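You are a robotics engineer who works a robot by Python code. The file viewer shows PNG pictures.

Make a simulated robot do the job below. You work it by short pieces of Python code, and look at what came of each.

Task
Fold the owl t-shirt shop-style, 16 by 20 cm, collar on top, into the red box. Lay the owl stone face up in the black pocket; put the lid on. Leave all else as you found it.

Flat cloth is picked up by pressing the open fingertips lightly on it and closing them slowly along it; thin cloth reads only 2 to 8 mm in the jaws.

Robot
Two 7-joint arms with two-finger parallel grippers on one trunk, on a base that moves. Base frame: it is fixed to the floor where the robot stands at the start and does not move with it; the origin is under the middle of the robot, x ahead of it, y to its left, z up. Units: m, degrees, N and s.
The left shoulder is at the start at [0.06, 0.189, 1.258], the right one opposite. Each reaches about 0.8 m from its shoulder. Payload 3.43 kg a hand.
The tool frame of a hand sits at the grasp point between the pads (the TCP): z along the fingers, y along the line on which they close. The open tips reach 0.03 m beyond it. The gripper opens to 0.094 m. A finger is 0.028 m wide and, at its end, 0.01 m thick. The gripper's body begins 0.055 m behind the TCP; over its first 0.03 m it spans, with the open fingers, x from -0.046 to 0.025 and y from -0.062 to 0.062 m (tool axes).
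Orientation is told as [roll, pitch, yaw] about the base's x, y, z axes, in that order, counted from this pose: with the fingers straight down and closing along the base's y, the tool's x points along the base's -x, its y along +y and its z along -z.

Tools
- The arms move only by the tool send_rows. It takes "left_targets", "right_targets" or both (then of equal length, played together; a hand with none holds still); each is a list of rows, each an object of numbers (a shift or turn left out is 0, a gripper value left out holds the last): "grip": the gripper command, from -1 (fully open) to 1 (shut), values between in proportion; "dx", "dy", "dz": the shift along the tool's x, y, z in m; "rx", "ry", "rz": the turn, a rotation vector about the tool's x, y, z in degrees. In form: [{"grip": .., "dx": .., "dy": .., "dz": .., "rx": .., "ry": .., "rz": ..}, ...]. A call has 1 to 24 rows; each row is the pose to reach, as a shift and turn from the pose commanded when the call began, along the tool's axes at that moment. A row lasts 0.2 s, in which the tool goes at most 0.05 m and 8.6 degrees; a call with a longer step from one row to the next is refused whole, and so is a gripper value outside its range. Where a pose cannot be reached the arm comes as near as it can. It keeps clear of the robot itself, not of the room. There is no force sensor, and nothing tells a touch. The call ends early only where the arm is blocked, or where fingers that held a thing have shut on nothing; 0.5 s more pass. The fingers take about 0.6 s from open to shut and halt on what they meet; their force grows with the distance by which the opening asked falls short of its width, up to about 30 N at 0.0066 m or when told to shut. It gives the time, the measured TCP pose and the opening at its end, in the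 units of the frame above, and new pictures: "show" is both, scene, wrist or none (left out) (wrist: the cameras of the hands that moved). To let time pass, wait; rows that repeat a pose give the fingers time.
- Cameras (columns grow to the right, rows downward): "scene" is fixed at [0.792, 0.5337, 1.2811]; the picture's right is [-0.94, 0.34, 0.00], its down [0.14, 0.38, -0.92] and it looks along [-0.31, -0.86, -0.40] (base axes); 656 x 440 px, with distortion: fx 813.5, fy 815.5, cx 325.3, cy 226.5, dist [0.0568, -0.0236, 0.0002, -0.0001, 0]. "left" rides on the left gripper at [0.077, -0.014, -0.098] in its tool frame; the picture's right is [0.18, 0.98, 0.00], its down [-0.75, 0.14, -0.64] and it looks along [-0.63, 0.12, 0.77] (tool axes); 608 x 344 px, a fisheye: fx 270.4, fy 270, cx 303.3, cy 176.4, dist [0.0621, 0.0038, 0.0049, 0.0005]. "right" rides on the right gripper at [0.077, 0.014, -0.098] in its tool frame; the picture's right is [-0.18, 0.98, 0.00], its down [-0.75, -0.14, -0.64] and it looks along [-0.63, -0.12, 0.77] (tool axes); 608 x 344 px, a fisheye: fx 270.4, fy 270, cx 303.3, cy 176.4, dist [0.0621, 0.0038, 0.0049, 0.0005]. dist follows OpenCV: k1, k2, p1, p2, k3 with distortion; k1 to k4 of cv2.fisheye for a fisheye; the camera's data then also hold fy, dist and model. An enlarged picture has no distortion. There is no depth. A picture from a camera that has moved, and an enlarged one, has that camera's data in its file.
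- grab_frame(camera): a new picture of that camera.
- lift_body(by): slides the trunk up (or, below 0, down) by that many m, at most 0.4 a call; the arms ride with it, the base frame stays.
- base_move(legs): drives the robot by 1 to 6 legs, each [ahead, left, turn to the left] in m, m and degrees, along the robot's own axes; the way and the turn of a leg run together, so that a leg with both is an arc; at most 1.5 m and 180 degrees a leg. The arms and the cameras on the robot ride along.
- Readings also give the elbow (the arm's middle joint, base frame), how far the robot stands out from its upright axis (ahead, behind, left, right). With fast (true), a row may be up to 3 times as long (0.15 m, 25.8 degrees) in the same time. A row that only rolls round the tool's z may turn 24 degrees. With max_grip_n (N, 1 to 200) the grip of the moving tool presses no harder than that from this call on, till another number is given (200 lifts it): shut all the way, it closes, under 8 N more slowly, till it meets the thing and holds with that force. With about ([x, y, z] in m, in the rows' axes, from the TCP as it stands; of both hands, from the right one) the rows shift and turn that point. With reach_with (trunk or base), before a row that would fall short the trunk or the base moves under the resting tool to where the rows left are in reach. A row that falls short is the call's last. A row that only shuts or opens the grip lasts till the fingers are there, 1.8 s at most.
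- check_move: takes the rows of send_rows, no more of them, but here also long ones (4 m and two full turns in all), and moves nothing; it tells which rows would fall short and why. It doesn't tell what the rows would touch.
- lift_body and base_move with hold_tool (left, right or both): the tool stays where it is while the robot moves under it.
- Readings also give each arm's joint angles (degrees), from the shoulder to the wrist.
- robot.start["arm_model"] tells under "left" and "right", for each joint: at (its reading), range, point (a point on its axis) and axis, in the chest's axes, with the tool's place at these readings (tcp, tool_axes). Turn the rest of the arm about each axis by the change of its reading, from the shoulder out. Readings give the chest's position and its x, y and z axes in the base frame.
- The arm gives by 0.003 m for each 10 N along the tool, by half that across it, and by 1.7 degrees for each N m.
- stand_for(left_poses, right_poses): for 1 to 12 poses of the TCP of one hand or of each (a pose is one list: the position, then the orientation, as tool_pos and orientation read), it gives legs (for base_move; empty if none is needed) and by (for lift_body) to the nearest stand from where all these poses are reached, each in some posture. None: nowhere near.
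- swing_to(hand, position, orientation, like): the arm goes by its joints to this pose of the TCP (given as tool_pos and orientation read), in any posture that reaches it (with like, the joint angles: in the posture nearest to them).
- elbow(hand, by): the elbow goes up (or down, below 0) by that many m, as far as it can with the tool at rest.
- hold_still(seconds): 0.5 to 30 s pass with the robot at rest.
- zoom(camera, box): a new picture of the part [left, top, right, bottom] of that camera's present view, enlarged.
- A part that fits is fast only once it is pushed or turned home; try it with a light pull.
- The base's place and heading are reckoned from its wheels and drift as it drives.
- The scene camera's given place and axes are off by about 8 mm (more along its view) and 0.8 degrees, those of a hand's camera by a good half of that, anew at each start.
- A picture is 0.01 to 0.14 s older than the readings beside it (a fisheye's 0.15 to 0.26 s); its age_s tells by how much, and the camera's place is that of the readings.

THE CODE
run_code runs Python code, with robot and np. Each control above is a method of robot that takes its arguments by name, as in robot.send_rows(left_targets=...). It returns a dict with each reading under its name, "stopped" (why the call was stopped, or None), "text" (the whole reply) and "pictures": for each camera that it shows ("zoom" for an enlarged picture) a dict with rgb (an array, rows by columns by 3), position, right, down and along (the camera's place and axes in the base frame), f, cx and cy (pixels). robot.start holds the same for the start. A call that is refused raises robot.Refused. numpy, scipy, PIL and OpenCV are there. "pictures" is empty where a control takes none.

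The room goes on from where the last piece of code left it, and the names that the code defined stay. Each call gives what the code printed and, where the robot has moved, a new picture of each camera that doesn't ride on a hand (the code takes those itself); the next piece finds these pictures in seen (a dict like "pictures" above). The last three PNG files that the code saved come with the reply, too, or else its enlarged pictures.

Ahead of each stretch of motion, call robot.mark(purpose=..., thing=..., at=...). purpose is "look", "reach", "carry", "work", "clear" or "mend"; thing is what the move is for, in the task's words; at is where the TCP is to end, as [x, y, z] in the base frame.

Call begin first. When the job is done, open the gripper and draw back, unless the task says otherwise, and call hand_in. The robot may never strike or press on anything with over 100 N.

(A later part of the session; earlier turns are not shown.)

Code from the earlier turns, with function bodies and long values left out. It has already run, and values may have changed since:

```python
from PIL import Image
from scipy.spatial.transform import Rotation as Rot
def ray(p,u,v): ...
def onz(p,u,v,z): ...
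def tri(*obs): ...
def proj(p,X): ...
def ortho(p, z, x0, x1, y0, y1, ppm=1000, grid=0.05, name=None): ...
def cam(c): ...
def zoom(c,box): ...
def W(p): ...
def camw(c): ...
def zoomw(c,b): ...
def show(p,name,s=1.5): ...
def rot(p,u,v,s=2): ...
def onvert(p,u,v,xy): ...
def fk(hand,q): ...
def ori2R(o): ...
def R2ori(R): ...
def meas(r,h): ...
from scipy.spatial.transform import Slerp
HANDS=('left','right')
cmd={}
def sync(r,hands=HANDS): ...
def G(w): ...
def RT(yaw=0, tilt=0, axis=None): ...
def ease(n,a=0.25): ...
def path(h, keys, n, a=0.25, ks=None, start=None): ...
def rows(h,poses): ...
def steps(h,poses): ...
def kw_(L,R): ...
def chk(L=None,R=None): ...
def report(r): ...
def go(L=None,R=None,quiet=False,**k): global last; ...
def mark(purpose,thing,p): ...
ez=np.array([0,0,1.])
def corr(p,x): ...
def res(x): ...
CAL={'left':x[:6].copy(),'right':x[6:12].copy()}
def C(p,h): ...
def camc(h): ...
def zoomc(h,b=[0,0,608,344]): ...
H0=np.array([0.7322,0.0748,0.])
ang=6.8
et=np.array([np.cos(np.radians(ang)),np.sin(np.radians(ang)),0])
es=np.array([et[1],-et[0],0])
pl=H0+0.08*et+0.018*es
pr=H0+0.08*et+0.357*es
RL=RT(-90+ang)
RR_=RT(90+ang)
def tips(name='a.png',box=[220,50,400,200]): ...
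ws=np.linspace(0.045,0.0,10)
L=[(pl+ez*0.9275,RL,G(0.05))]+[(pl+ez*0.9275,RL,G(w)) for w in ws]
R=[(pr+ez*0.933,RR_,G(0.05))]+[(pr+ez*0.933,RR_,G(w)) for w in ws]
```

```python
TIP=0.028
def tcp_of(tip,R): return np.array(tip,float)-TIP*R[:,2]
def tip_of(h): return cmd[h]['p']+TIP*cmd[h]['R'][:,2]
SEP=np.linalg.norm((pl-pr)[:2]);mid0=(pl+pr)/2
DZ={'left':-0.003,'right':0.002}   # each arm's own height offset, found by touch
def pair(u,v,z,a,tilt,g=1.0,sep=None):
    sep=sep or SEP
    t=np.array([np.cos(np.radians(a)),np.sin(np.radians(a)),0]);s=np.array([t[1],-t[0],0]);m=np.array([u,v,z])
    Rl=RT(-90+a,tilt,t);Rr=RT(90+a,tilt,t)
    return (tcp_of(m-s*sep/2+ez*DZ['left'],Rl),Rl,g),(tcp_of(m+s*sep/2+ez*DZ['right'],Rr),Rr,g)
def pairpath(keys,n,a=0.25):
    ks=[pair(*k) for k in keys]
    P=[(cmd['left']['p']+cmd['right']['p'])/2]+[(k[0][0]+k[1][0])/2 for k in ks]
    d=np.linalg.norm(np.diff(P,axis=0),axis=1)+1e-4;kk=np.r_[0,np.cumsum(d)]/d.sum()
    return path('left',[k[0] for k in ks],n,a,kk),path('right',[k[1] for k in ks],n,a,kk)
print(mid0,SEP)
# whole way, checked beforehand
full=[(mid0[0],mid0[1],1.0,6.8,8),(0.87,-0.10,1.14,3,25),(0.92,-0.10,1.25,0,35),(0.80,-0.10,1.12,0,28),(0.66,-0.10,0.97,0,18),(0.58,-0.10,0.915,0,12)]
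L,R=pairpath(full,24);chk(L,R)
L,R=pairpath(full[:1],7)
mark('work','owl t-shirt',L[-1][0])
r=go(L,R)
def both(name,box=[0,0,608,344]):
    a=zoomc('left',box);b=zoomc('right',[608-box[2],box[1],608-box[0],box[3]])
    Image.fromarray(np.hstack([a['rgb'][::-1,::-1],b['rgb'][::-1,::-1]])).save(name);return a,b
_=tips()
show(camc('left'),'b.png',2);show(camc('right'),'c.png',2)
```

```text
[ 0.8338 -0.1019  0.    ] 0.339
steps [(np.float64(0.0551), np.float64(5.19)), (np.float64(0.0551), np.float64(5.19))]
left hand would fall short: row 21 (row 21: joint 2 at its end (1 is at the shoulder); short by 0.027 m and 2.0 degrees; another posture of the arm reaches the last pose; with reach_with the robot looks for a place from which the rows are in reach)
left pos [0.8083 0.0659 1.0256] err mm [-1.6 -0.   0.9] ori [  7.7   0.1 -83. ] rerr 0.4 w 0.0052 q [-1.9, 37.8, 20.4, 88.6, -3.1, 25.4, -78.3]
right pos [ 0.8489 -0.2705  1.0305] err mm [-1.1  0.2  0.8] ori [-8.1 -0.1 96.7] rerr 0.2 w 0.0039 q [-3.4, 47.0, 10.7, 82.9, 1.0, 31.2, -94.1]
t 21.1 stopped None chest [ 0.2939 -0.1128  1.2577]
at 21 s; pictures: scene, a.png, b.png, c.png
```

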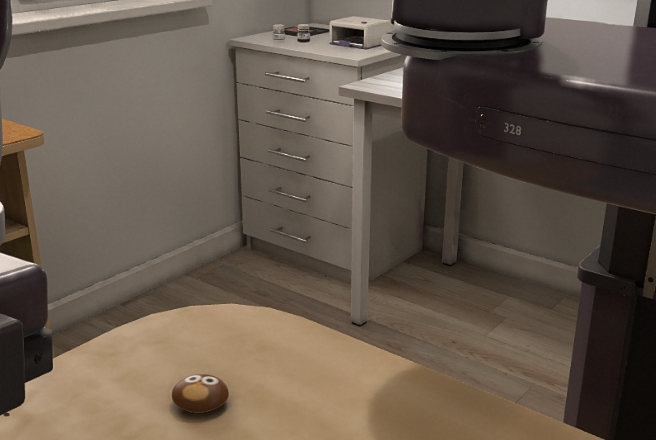

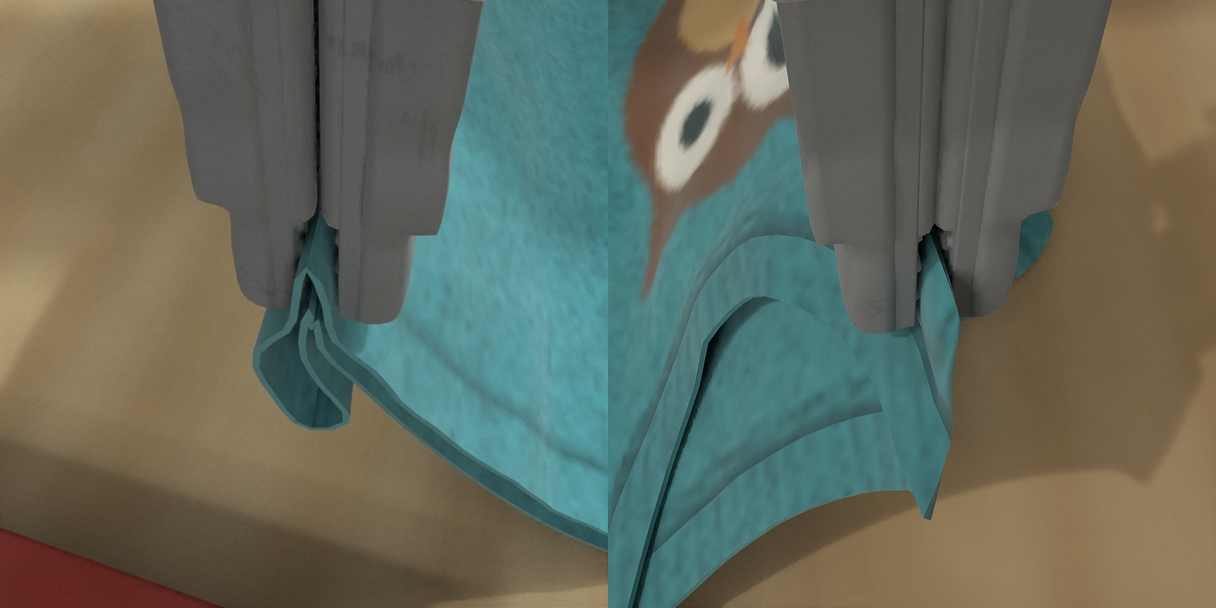

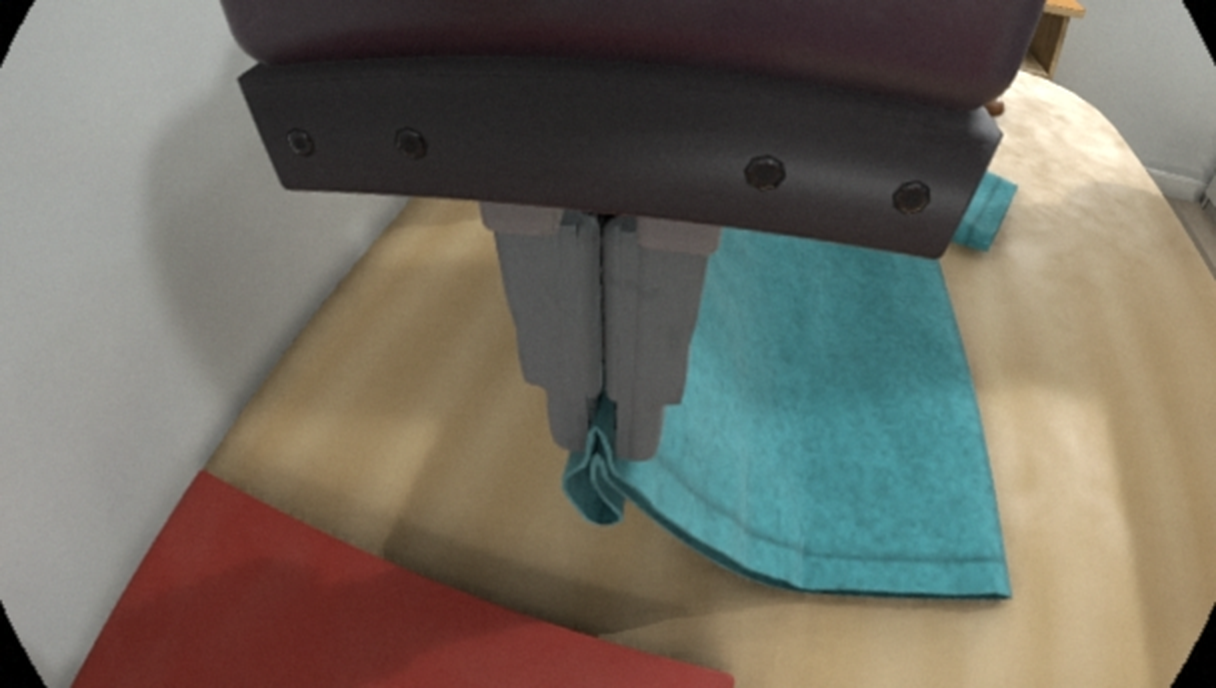

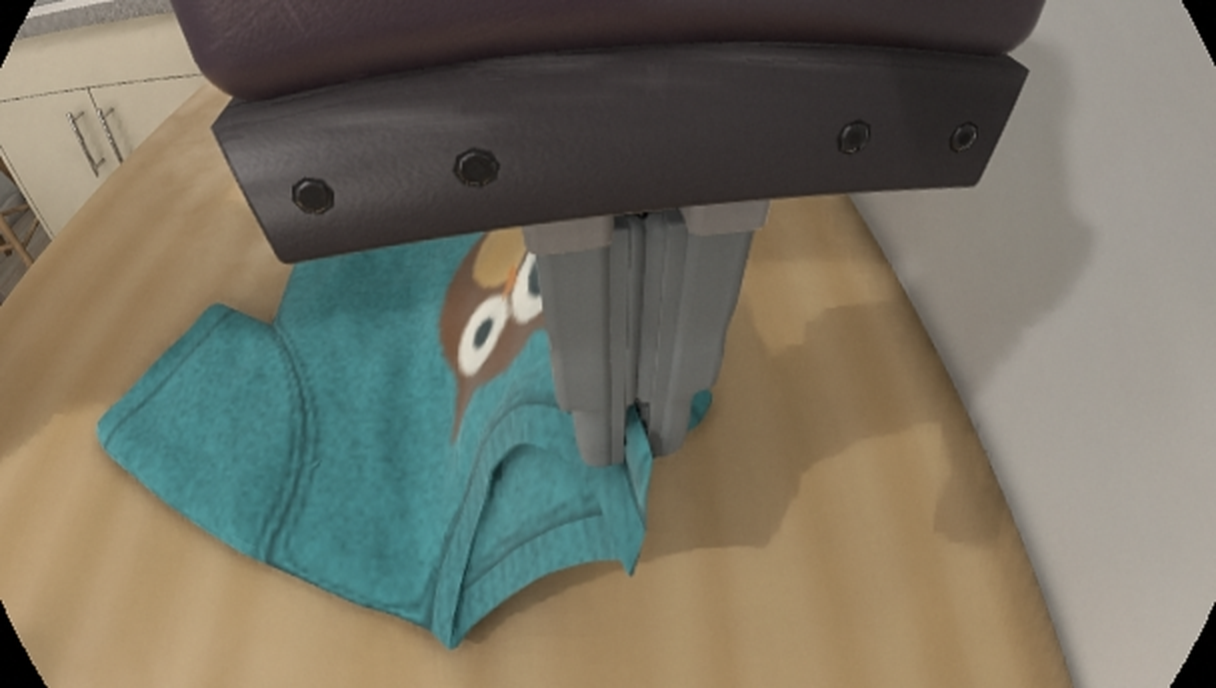

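```python
up=[(0.865,-0.10,1.13,3,18),(0.915,-0.10,1.245,0,30)]
for dn in ([(0.80,-0.10,1.12,0,15),(0.66,-0.10,0.97,0,5),(0.58,-0.10,0.915,0,0)],
           [(0.80,-0.10,1.12,0,18),(0.66,-0.10,0.97,0,10),(0.59,-0.10,0.915,0,8)],
           [(0.80,-0.10,1.12,0,12),(0.66,-0.10,0.97,0,0),(0.59,-0.10,0.915,0,0)]):
    L,R=pairpath(up+dn,24);chk(L,R)
```

```text
steps [(np.float64(0.0472), np.float64(3.7)), (np.float64(0.0472), np.float64(3.7))]
every row is in reach
steps [(np.float64(0.0472), np.float64(3.67)), (np.float64(0.0472), np.float64(3.67))]
every row is in reach
steps [(np.float64(0.0469), np.float64(3.98)), (np.float64(0.0469), np.float64(3.98))]
every row is in reach
at 21 s; pictures: scene
```

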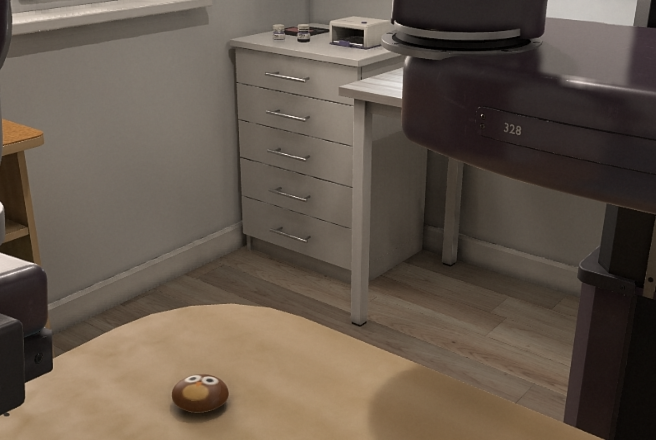

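```python
L,R=pairpath(up,14)
mark('work','owl t-shirt',L[-1][0])
r=go(L,R)
a,b=both('a.png')
show(camc('left'),'b.png',2);show(camc('right'),'c.png',2)
```

```text
left pos [0.8998 0.0699 1.2677] err mm [-1.2  0.4  1.5] ori [ 30.1   0.2 -90.1] rerr 0.2 w 0.0052 q [-0.9, 24.4, 8.0, 80.1, -0.8, 37.3, -88.8]
right pos [ 0.9    -0.2693  1.2732] err mm [-1.   0.2  2. ] ori [-30.2  -0.1  90.1] rerr 0.2 w 0.0039 q [-4.1, 27.1, 2.3, 82.5, -3.2, 37.9, -83.9]
t 24.6 stopped None chest [ 0.2937 -0.1126  1.2576]
at 26 s; pictures: scene, a.png, b.png, c.png
```

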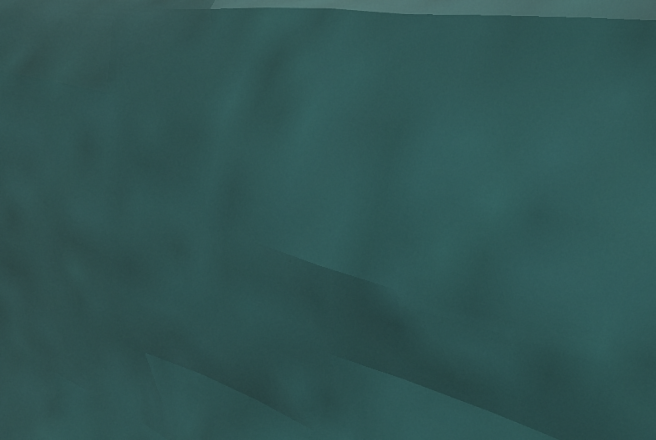

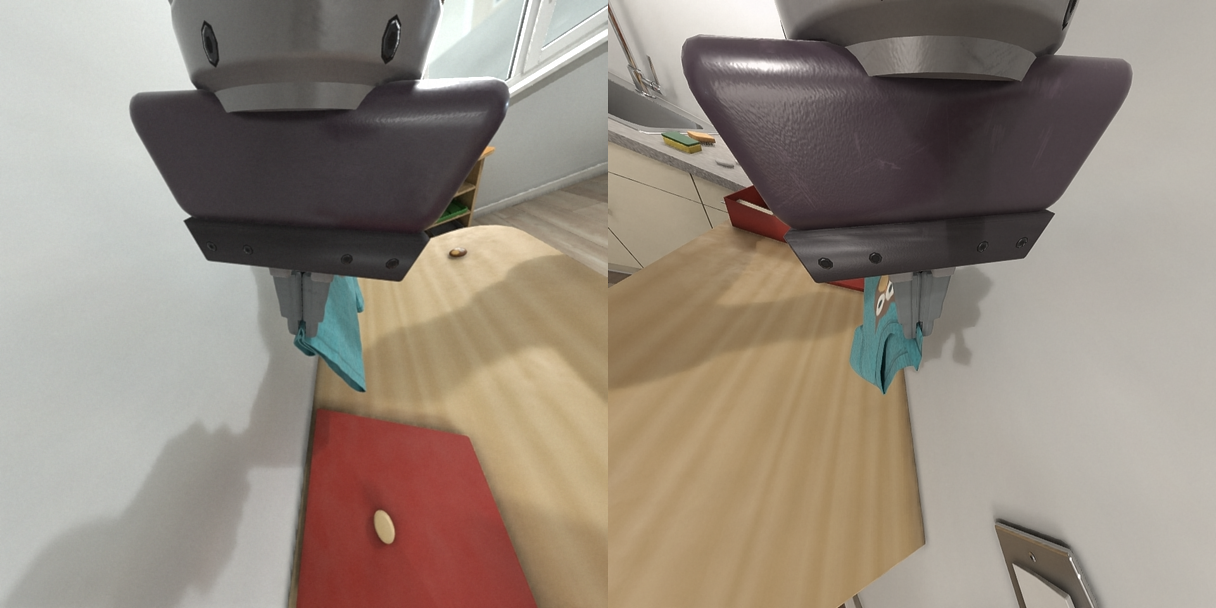

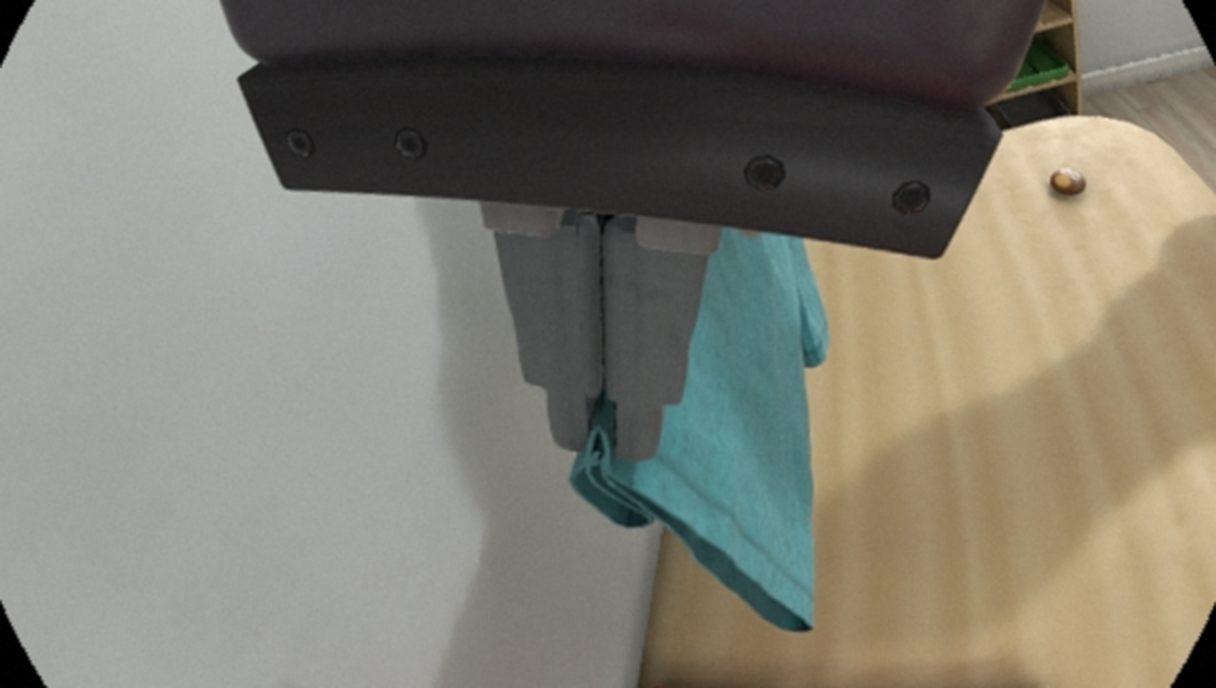

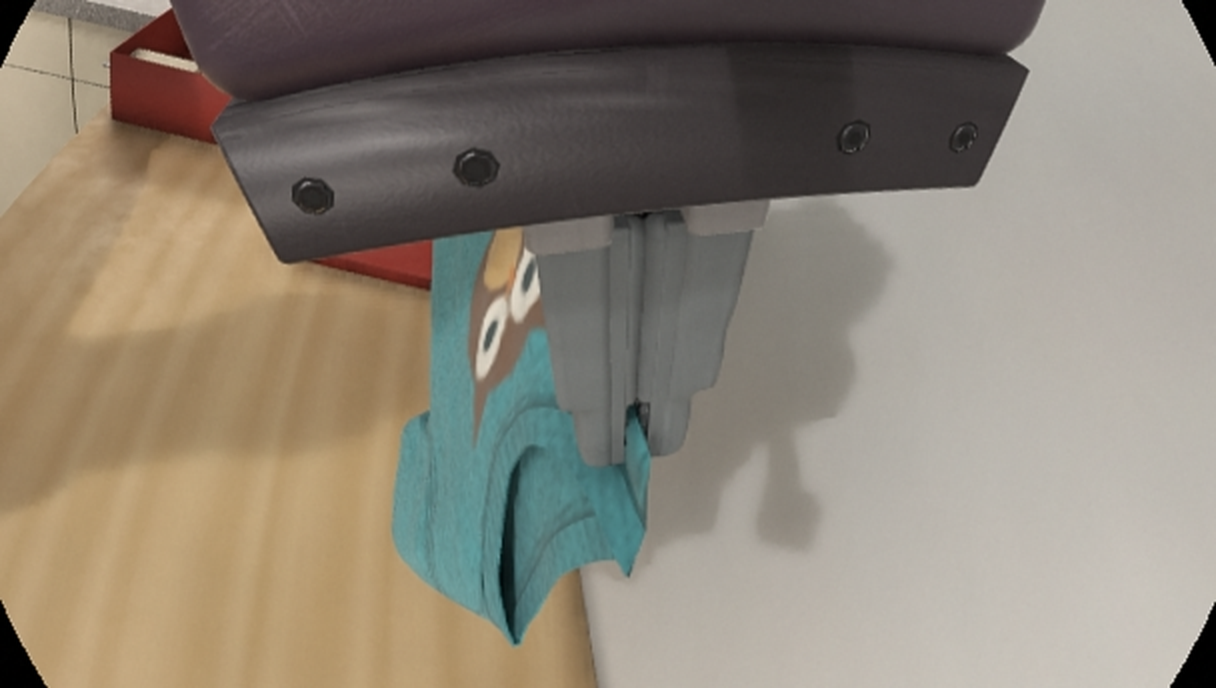

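```python
La=camc('left');Ra=camc('right')
print(tri(rot(La,822,362),rot(Ra,408,420)))
a=zoomc('left',[160,130,260,240]);b=zoomc('right',[330,10,450,150])
Image.fromarray(np.hstack([a['rgb'][::-1,::-1],b['rgb'][::-1,::-1]])).save('a.png')
for q in [(395,530),(400,555),(515,645)]:
    o,d=ray(*rot(Ra,*q)); print(q,[o+d*(v-o[1])/d[1] for v in (-0.2,-0.23,-0.26,-0.3)])
```

```text
(array([ 0.9036, -0.1288,  1.0066]), [0.0047, 0.0047])
(395, 530) [array([ 0.9078, -0.2   ,  0.9706]), array([ 0.8929, -0.23  ,  1.0492]), array([ 0.878 , -0.26  ,  1.1278]), array([ 0.8581, -0.3   ,  1.2326])]
(400, 555) [array([ 0.9224, -0.2   ,  0.915 ]), array([ 0.9045, -0.23  ,  1.0052]), array([ 0.8865, -0.26  ,  1.0954]), array([ 0.8626, -0.3   ,  1.2157])]
(515, 645) [array([ 1.2022, -0.2   ,  0.4562]), array([ 1.1259, -0.23  ,  0.6421]), array([ 1.0496, -0.26  ,  0.8281]), array([ 0.9478, -0.3   ,  1.076 ])]
at 26 s; pictures: a.png
```

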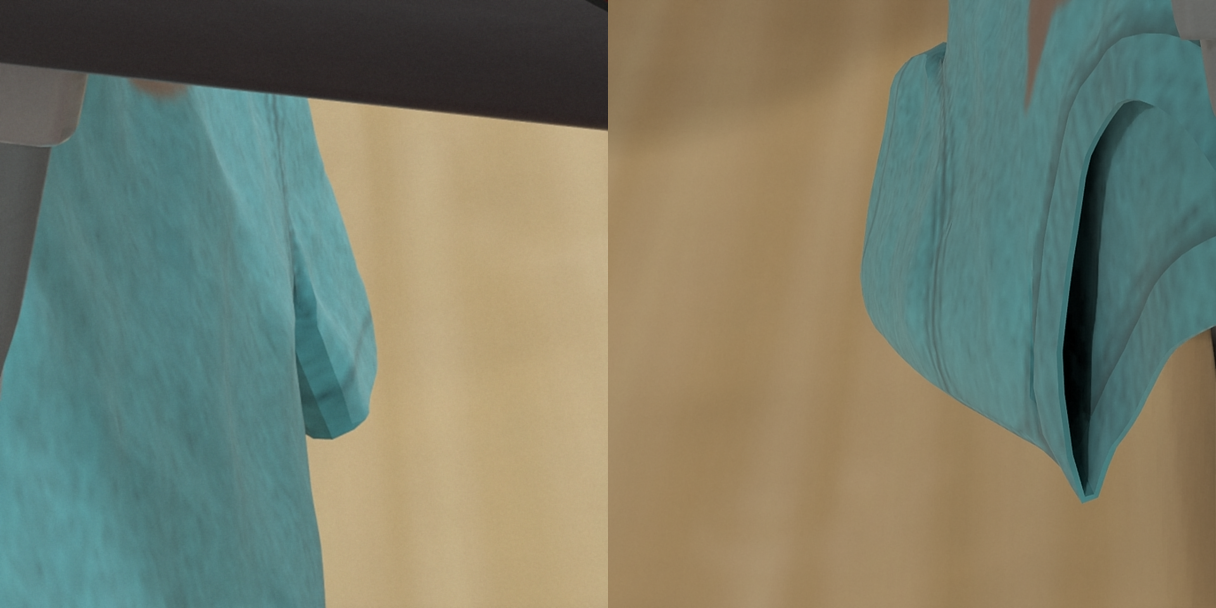

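```python
dn=[(0.885,-0.10,1.20,0,24),(0.78,-0.10,1.09,0,16),(0.66,-0.10,0.968,0,10),(0.585,-0.10,0.913,0,8)]
L,R=pairpath(dn,20);chk(L,R)
mark('work','owl t-shirt',L[-1][0])
r=go(L,R)
a,b=both('a.png')
show(camc('left'),'b.png',2);show(camc('right'),'c.png',2)
```

```text
steps [(np.float64(0.0283), np.float64(2.13)), (np.float64(0.0283), np.float64(2.13))]
every row is in reach
left pos [0.58   0.0694 0.9388] err mm [-1.1 -0.1  1.1] ori [  8.2  -0.2 -89.9] rerr 0.3 w 0.0052 q [-1.7, 30.7, 40.1, 125.7, 0.1, -24.8, -88.3]
right pos [ 0.5802 -0.2699  0.9439] err mm [-0.9 -0.4  1.2] ori [-8.   0.  90.1] rerr 0.1 w 0.0039 q [-9.0, -14.9, 92.9, 92.2, -32.5, 2.2, -48.7]
t 30.3 stopped None chest [ 0.2921 -0.1128  1.2551]
at 30 s; pictures: scene, a.png, b.png, c.png
```

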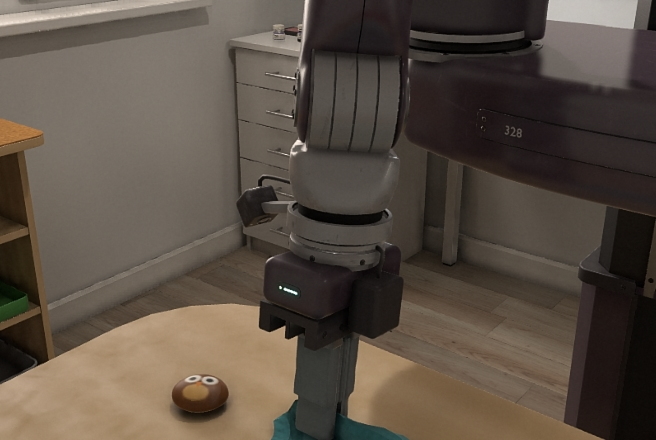

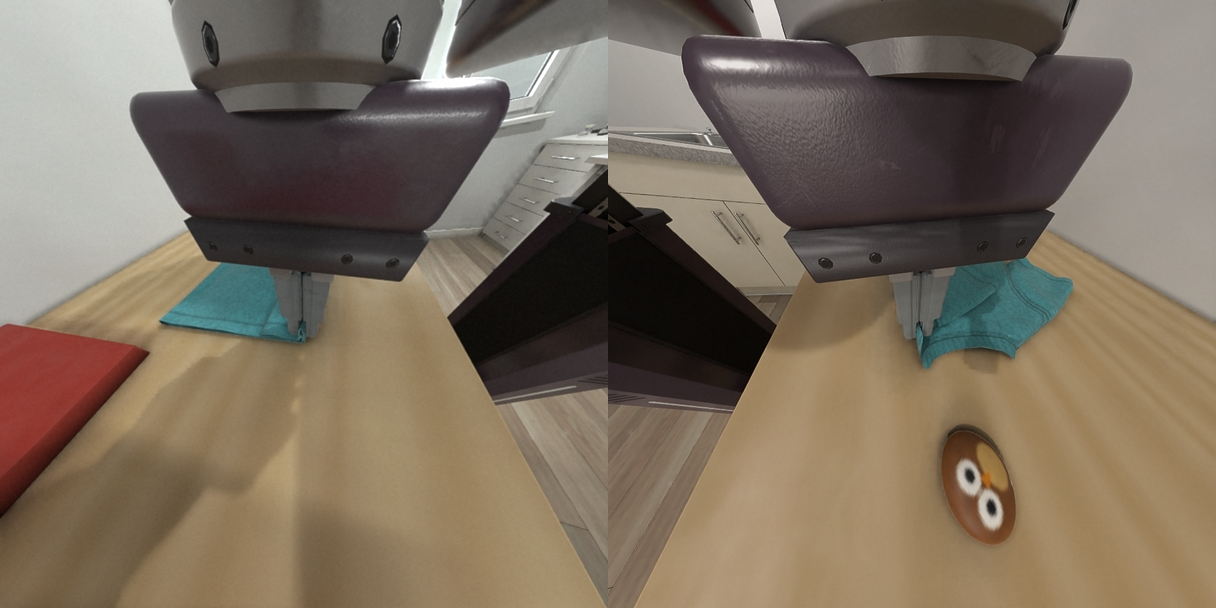

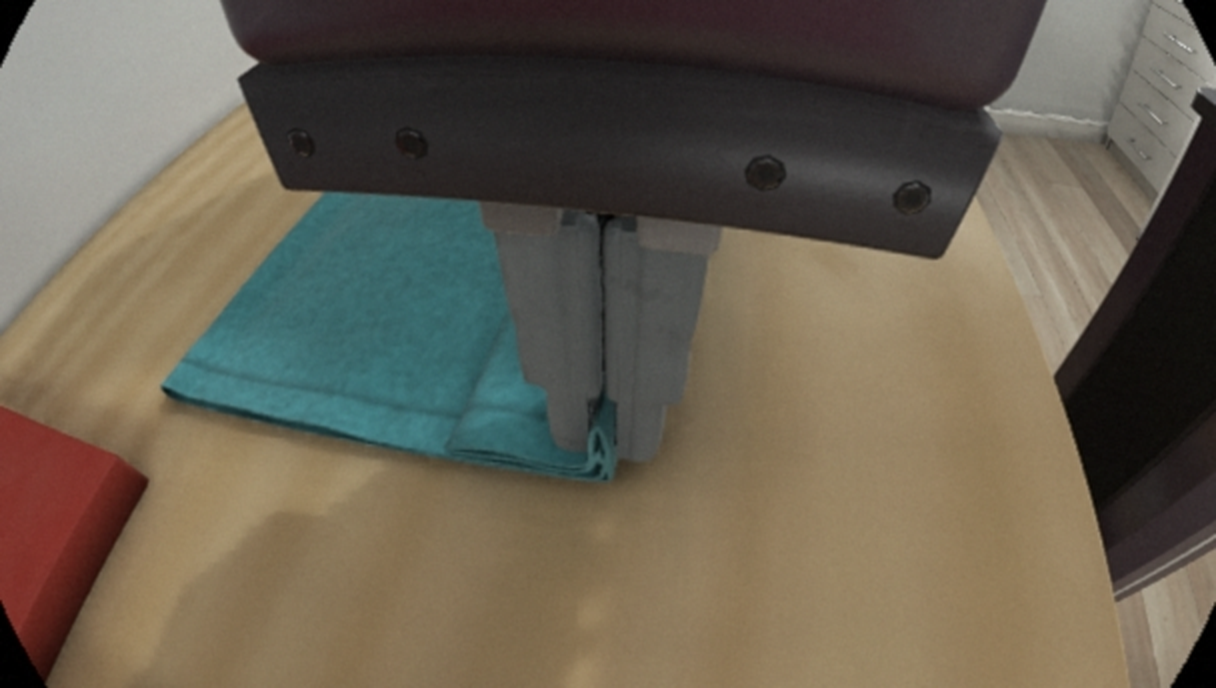

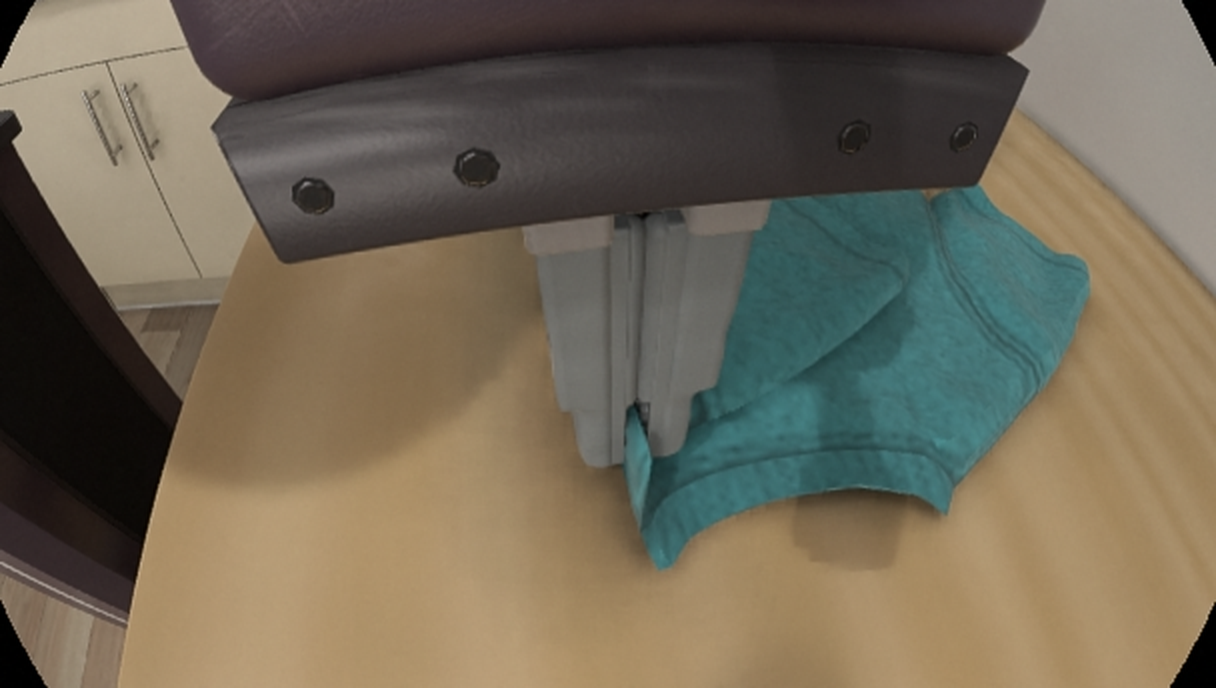

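```python
def rel(h,du,dz,w,R=None): return (cmd[h]['p']+np.array([du,0,dz]),cmd[h]['R'] if R is None else R,G(w))
mark('clear','owl t-shirt',cmd['left']['p']+[-0.018,0,0.04])
LR=[[rel(h,-0.006,0.0,0.018),rel(h,-0.014,0.002,0.03),rel(h,-0.018,0.012,0.03),rel(h,-0.016,0.04,0.03)] for h in HANDS]
r=go(*LR,quiet=True)
pl=np.array([0.775,0.069,1.02]);pr=np.array([0.85,-0.205,1.02])
mark('reach','owl t-shirt',pl)
L=path('left',[(np.array([0.65,0.069,1.025]),RT(-90,3),G(0.03)),(pl,RT(-90),G(0.03))],10)
R=path('right',[(np.array([0.67,-0.25,1.03]),RT(90,3),G(0.03)),(pr,RT(90),G(0.03))],10)
print(steps('left',L),steps('right',R))
r=go(L,R)
zl3,zr3=both('a.png')
L3=camc('left');R3=camc('right')
a=ortho(L3,0.906,0.52,0.96,-0.40,0.15,ppm=1200);b=ortho(R3,0.906,0.52,0.96,-0.40,0.15,ppm=1200)
Image.fromarray(np.hstack([a,b])).save('b.png');show(R3,'c.png',2)
```

```text
(np.float64(0.0282), np.float64(1.4)) (np.float64(0.0375), np.float64(1.58))
left pos [0.7745 0.0695 1.02  ] err mm [-0.5  0.5  0. ] ori [  0.   0. -90.] rerr 0.0 w 0.0304 q [-0.9, 38.6, 18.1, 92.0, 0.0, 31.1, -89.1]
right pos [ 0.8491 -0.2046  1.0216] err mm [-0.9  0.4  1.6] ori [ 0.  0. 90.] rerr 0.0 w 0.0299 q [-11.0, 68.6, -20.3, 86.8, 0.0, 44.8, -79.0]
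t 35.6 stopped None chest [ 0.2938 -0.1124  1.2573]
at 36 s; pictures: scene, a.png, b.png, c.png
```

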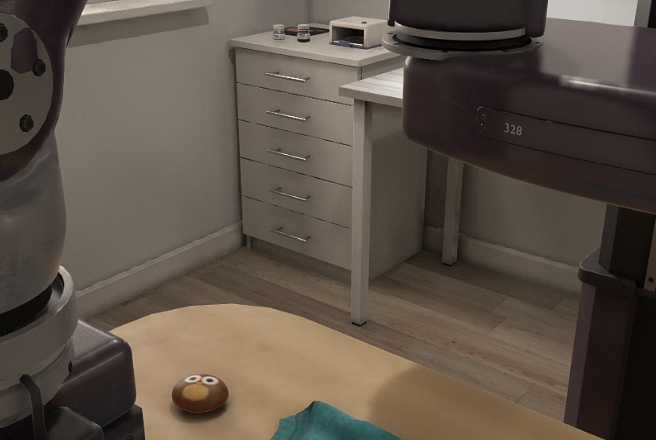

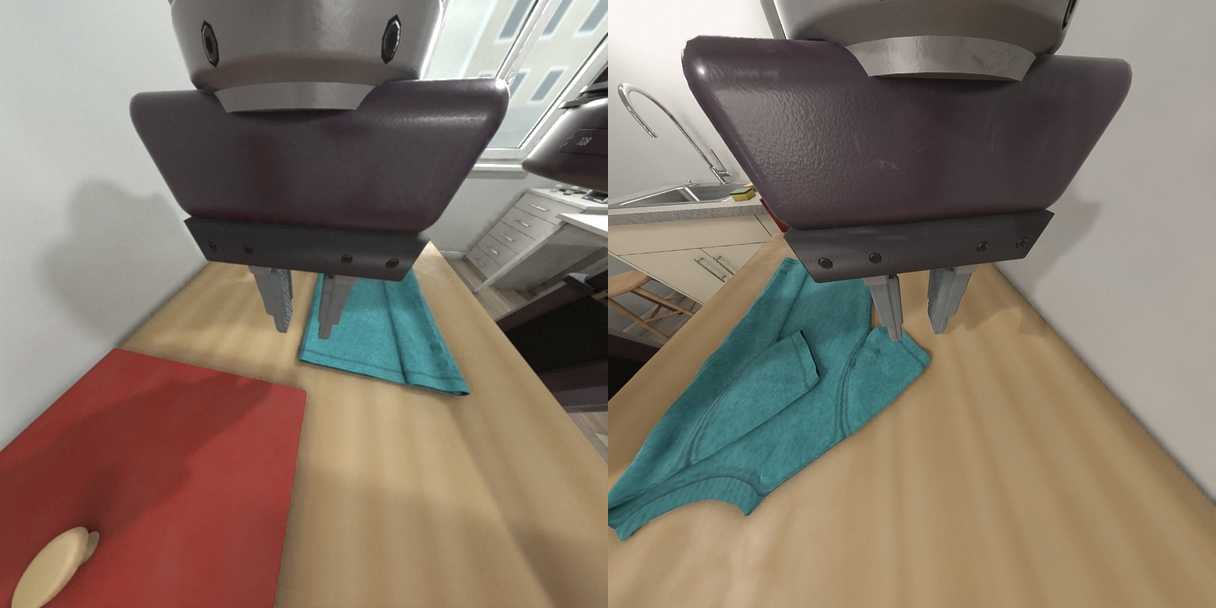

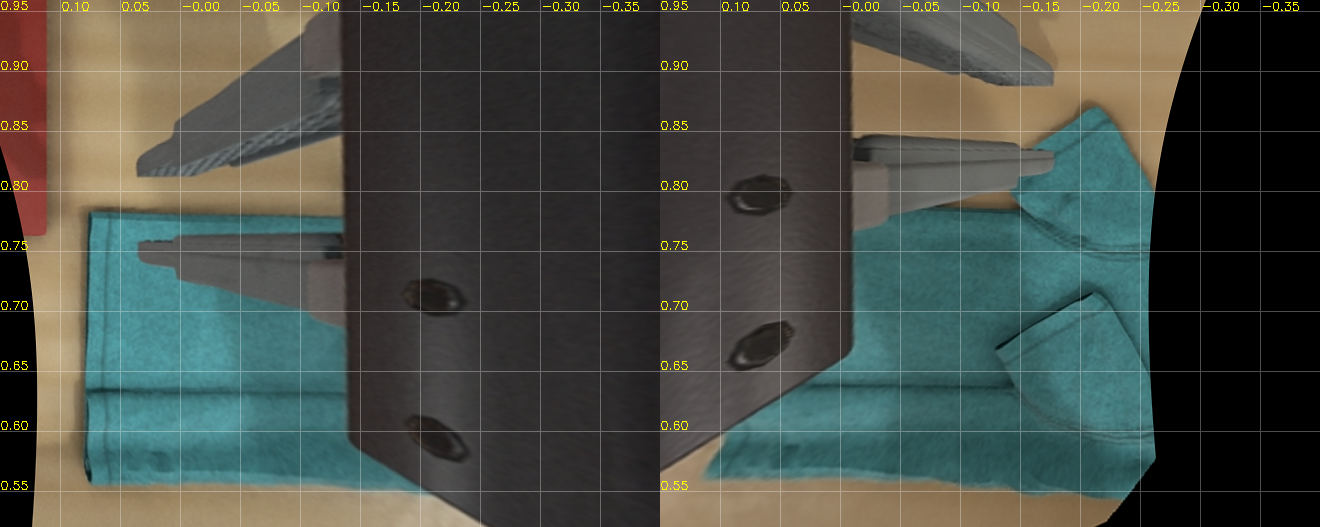

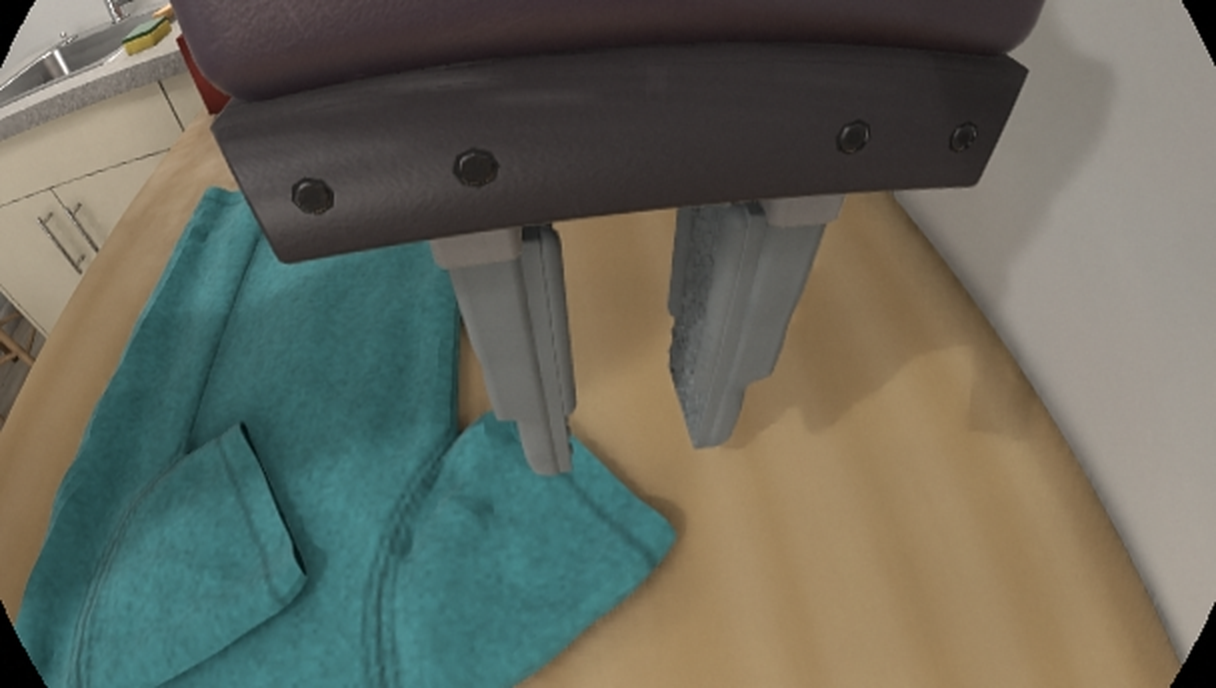

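```python
a=zoomc('left',[130,0,330,150]);b=zoomc('right',[250,0,608,200]);c=zoomc('right',[430,0,608,130])
o1=ortho(a,0.904,0.53,0.83,-0.15,0.12,ppm=2200,grid=0.02)
o2=ortho(b,0.904,0.52,0.90,-0.36,0.0,ppm=2200,grid=0.02,name='b.png')
Image.fromarray(o1).save('a.png')
sc=zoomw('scene',[240,340,440,440]);Image.fromarray(sc['rgb']).save('c.png')
```

```text
at 36 s; pictures: b.png, a.png, c.png
```

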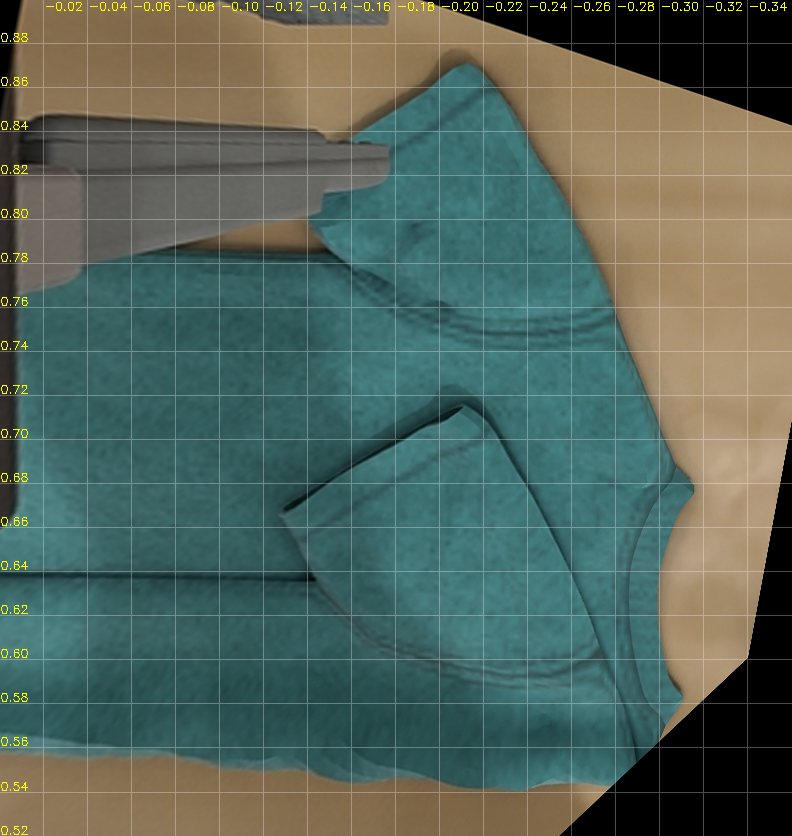

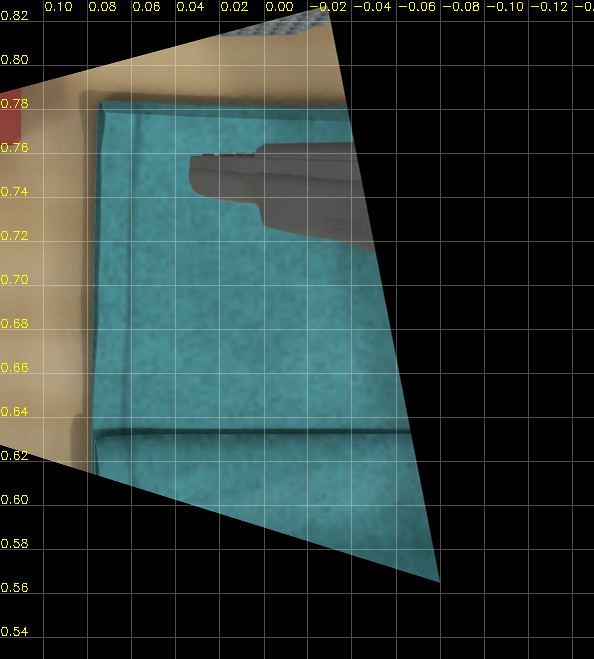

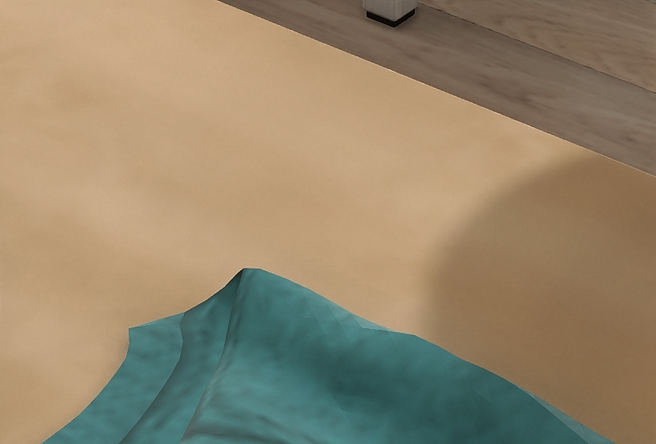

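```python
RL=RT(-90);RR_=RT(90)
pl=np.array([0.766,0.058,0.9275]);pr=np.array([0.843,-0.208,0.9335])
mark('reach','owl t-shirt',pl)
L=path('left',[(pl+ez*0.02,RL,G(0.028)),(pl,RL,G(0.028))],8,a=0.4);R=path('right',[(pr+ez*0.02,RR_,G(0.028)),(pr,RR_,G(0.028))],8,a=0.4)
r=go(L,R)
_=tips()
```

```text
left pos [0.7658 0.058  0.929 ] err mm [-0.2  0.   1.5] ori [ -0.1   0.  -90. ] rerr 0.1 w 0.0273 q [-2.5, 50.0, 22.3, 86.6, -0.1, 21.2, -87.3]
right pos [ 0.8428 -0.2078  0.9356] err mm [-0.2  0.2  2.1] ori [ 0.  0. 90.] rerr 0.0 w 0.027 q [-10.8, 77.1, -16.1, 82.7, 0.1, 36.1, -79.3]
t 37.8 stopped None chest [ 0.2936 -0.1126  1.2574]
at 38 s; pictures: scene, a.png
```

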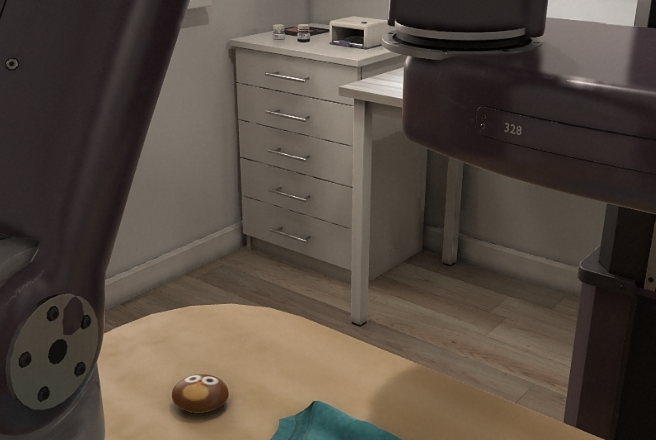

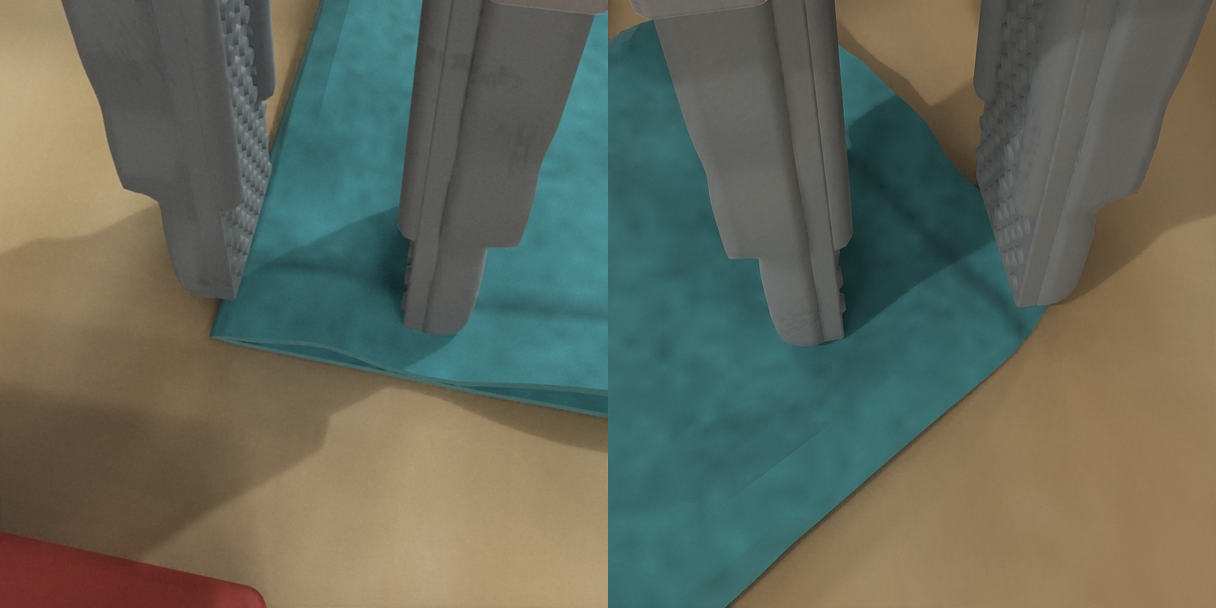

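```python
def pinch(h,w0,d,dz=-0.0007,ws=None):
    # close from w0; the TCP follows direction d so the finger on that side stands still
    p=cmd[h]['p']+ez*dz;R=cmd[h]['R'];d=np.array(d,float)
    ws=ws if ws is not None else list(np.arange(w0-0.004,0.0119,-0.004))+[0.006,0.0,0.0]
    return [(p+d*(w0-max(w,0.004))/2,R,G(w)) for w in ws]
L=pinch('left',0.028,[-1,0,0]);R=pinch('right',0.028,[-1,0,0])
mark('work','owl t-shirt',L[-1][0])
r=go(L,R)
_=tips()
```

```text
left pos [0.755  0.0578 0.9297] err mm [ 1.  -0.2  2.9] ori [  0.3   0.  -90. ] rerr 0.3 w 0.0023 q [-2.6, 48.3, 23.7, 89.0, 0.0, 18.7, -87.4]
right pos [ 0.831  -0.2077  0.9353] err mm [0.  0.3 2.5] ori [-0.4  0.  90. ] rerr 0.4 w 0.0021 q [-11.1, 75.0, -15.1, 86.9, -0.2, 32.8, -78.8]
t 39.3 stopped None chest [ 0.2935 -0.1125  1.2574]
at 39 s; pictures: scene, a.png
```

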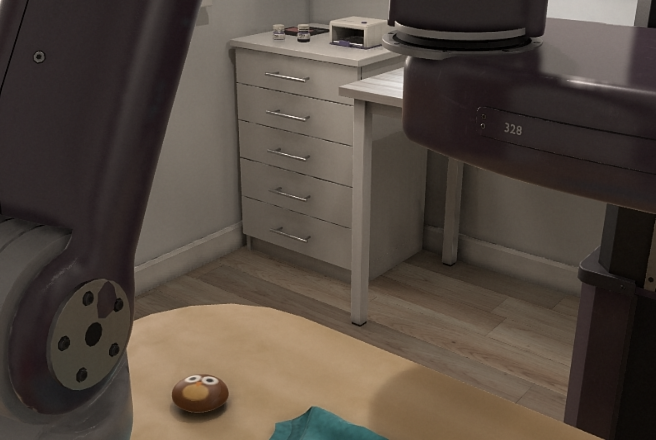

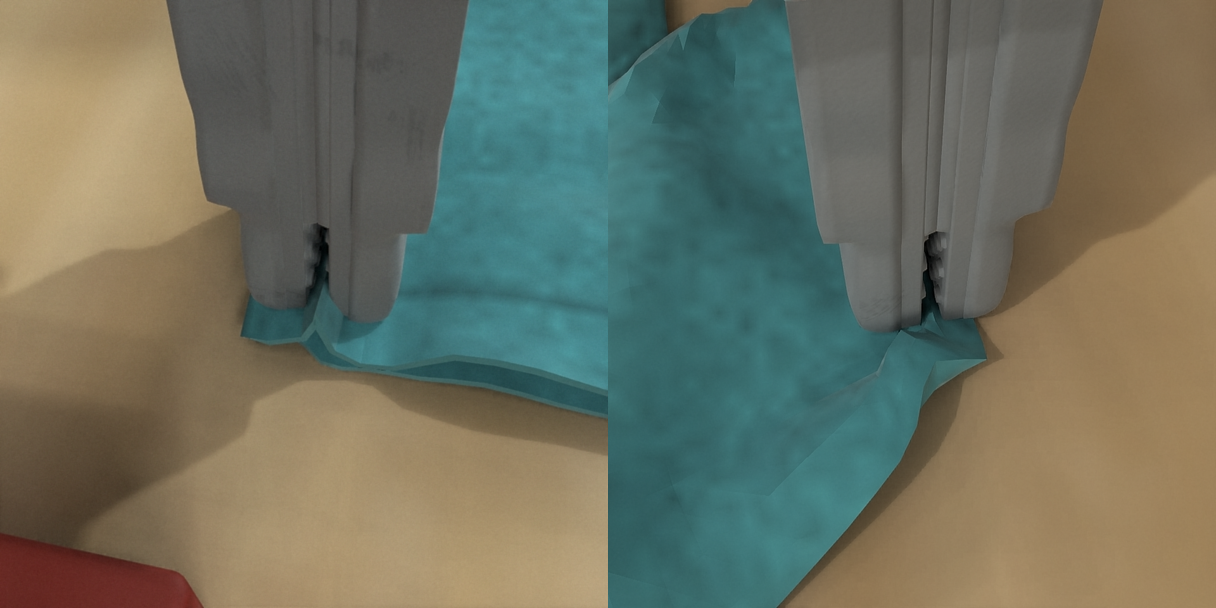

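```python
def arc(p0,p1,h,R0,R1,th,g=1.0):
    f=(1-np.cos(np.radians(th)))/2
    p=p0+(p1-p0)*f+ez*h*np.sin(np.radians(th))
    R=Slerp([0,1],Rot.from_matrix([R0,R1]))(th/180).as_matrix()
    return (tcp_of(p,R),R,g)
aL=(tip_of('left'),np.array([0.677,0.058,0.913-0.003]),0.036,RT(-90),RT(-90,10))
aR=(tip_of('right'),np.array([0.598,-0.208,0.920+0.002]),0.105,RT(90),RT(90,0))
ths=75*ease(8)
L=[arc(*aL,t) for t in ths];R=[arc(*aR,t) for t in ths]
mark('work','owl t-shirt',arc(*aR,180)[0])
r=go(L,R)
both('a.png');show(camc('left'),'b.png',2);show(camc('right'),'c.png',2)
```

```text
left pos [0.7231 0.0583 0.9658] err mm [-0.4  0.3  0.2] ori [  3.9   0.2 -90.1] rerr 0.3 w 0.0023 q [-3.0, 36.6, 27.4, 101.0, -1.9, 11.0, -85.3]
right pos [ 0.7438 -0.2078  1.042 ] err mm [-0.9  0.2  1.4] ori [-0.2  0.  90. ] rerr 0.2 w 0.0021 q [-13.6, 48.6, -12.2, 115.1, -0.1, 28.1, -76.4]
t 41.4 stopped None chest [ 0.2935 -0.1125  1.2573]
at 42 s; pictures: scene, a.png, b.png, c.png
```

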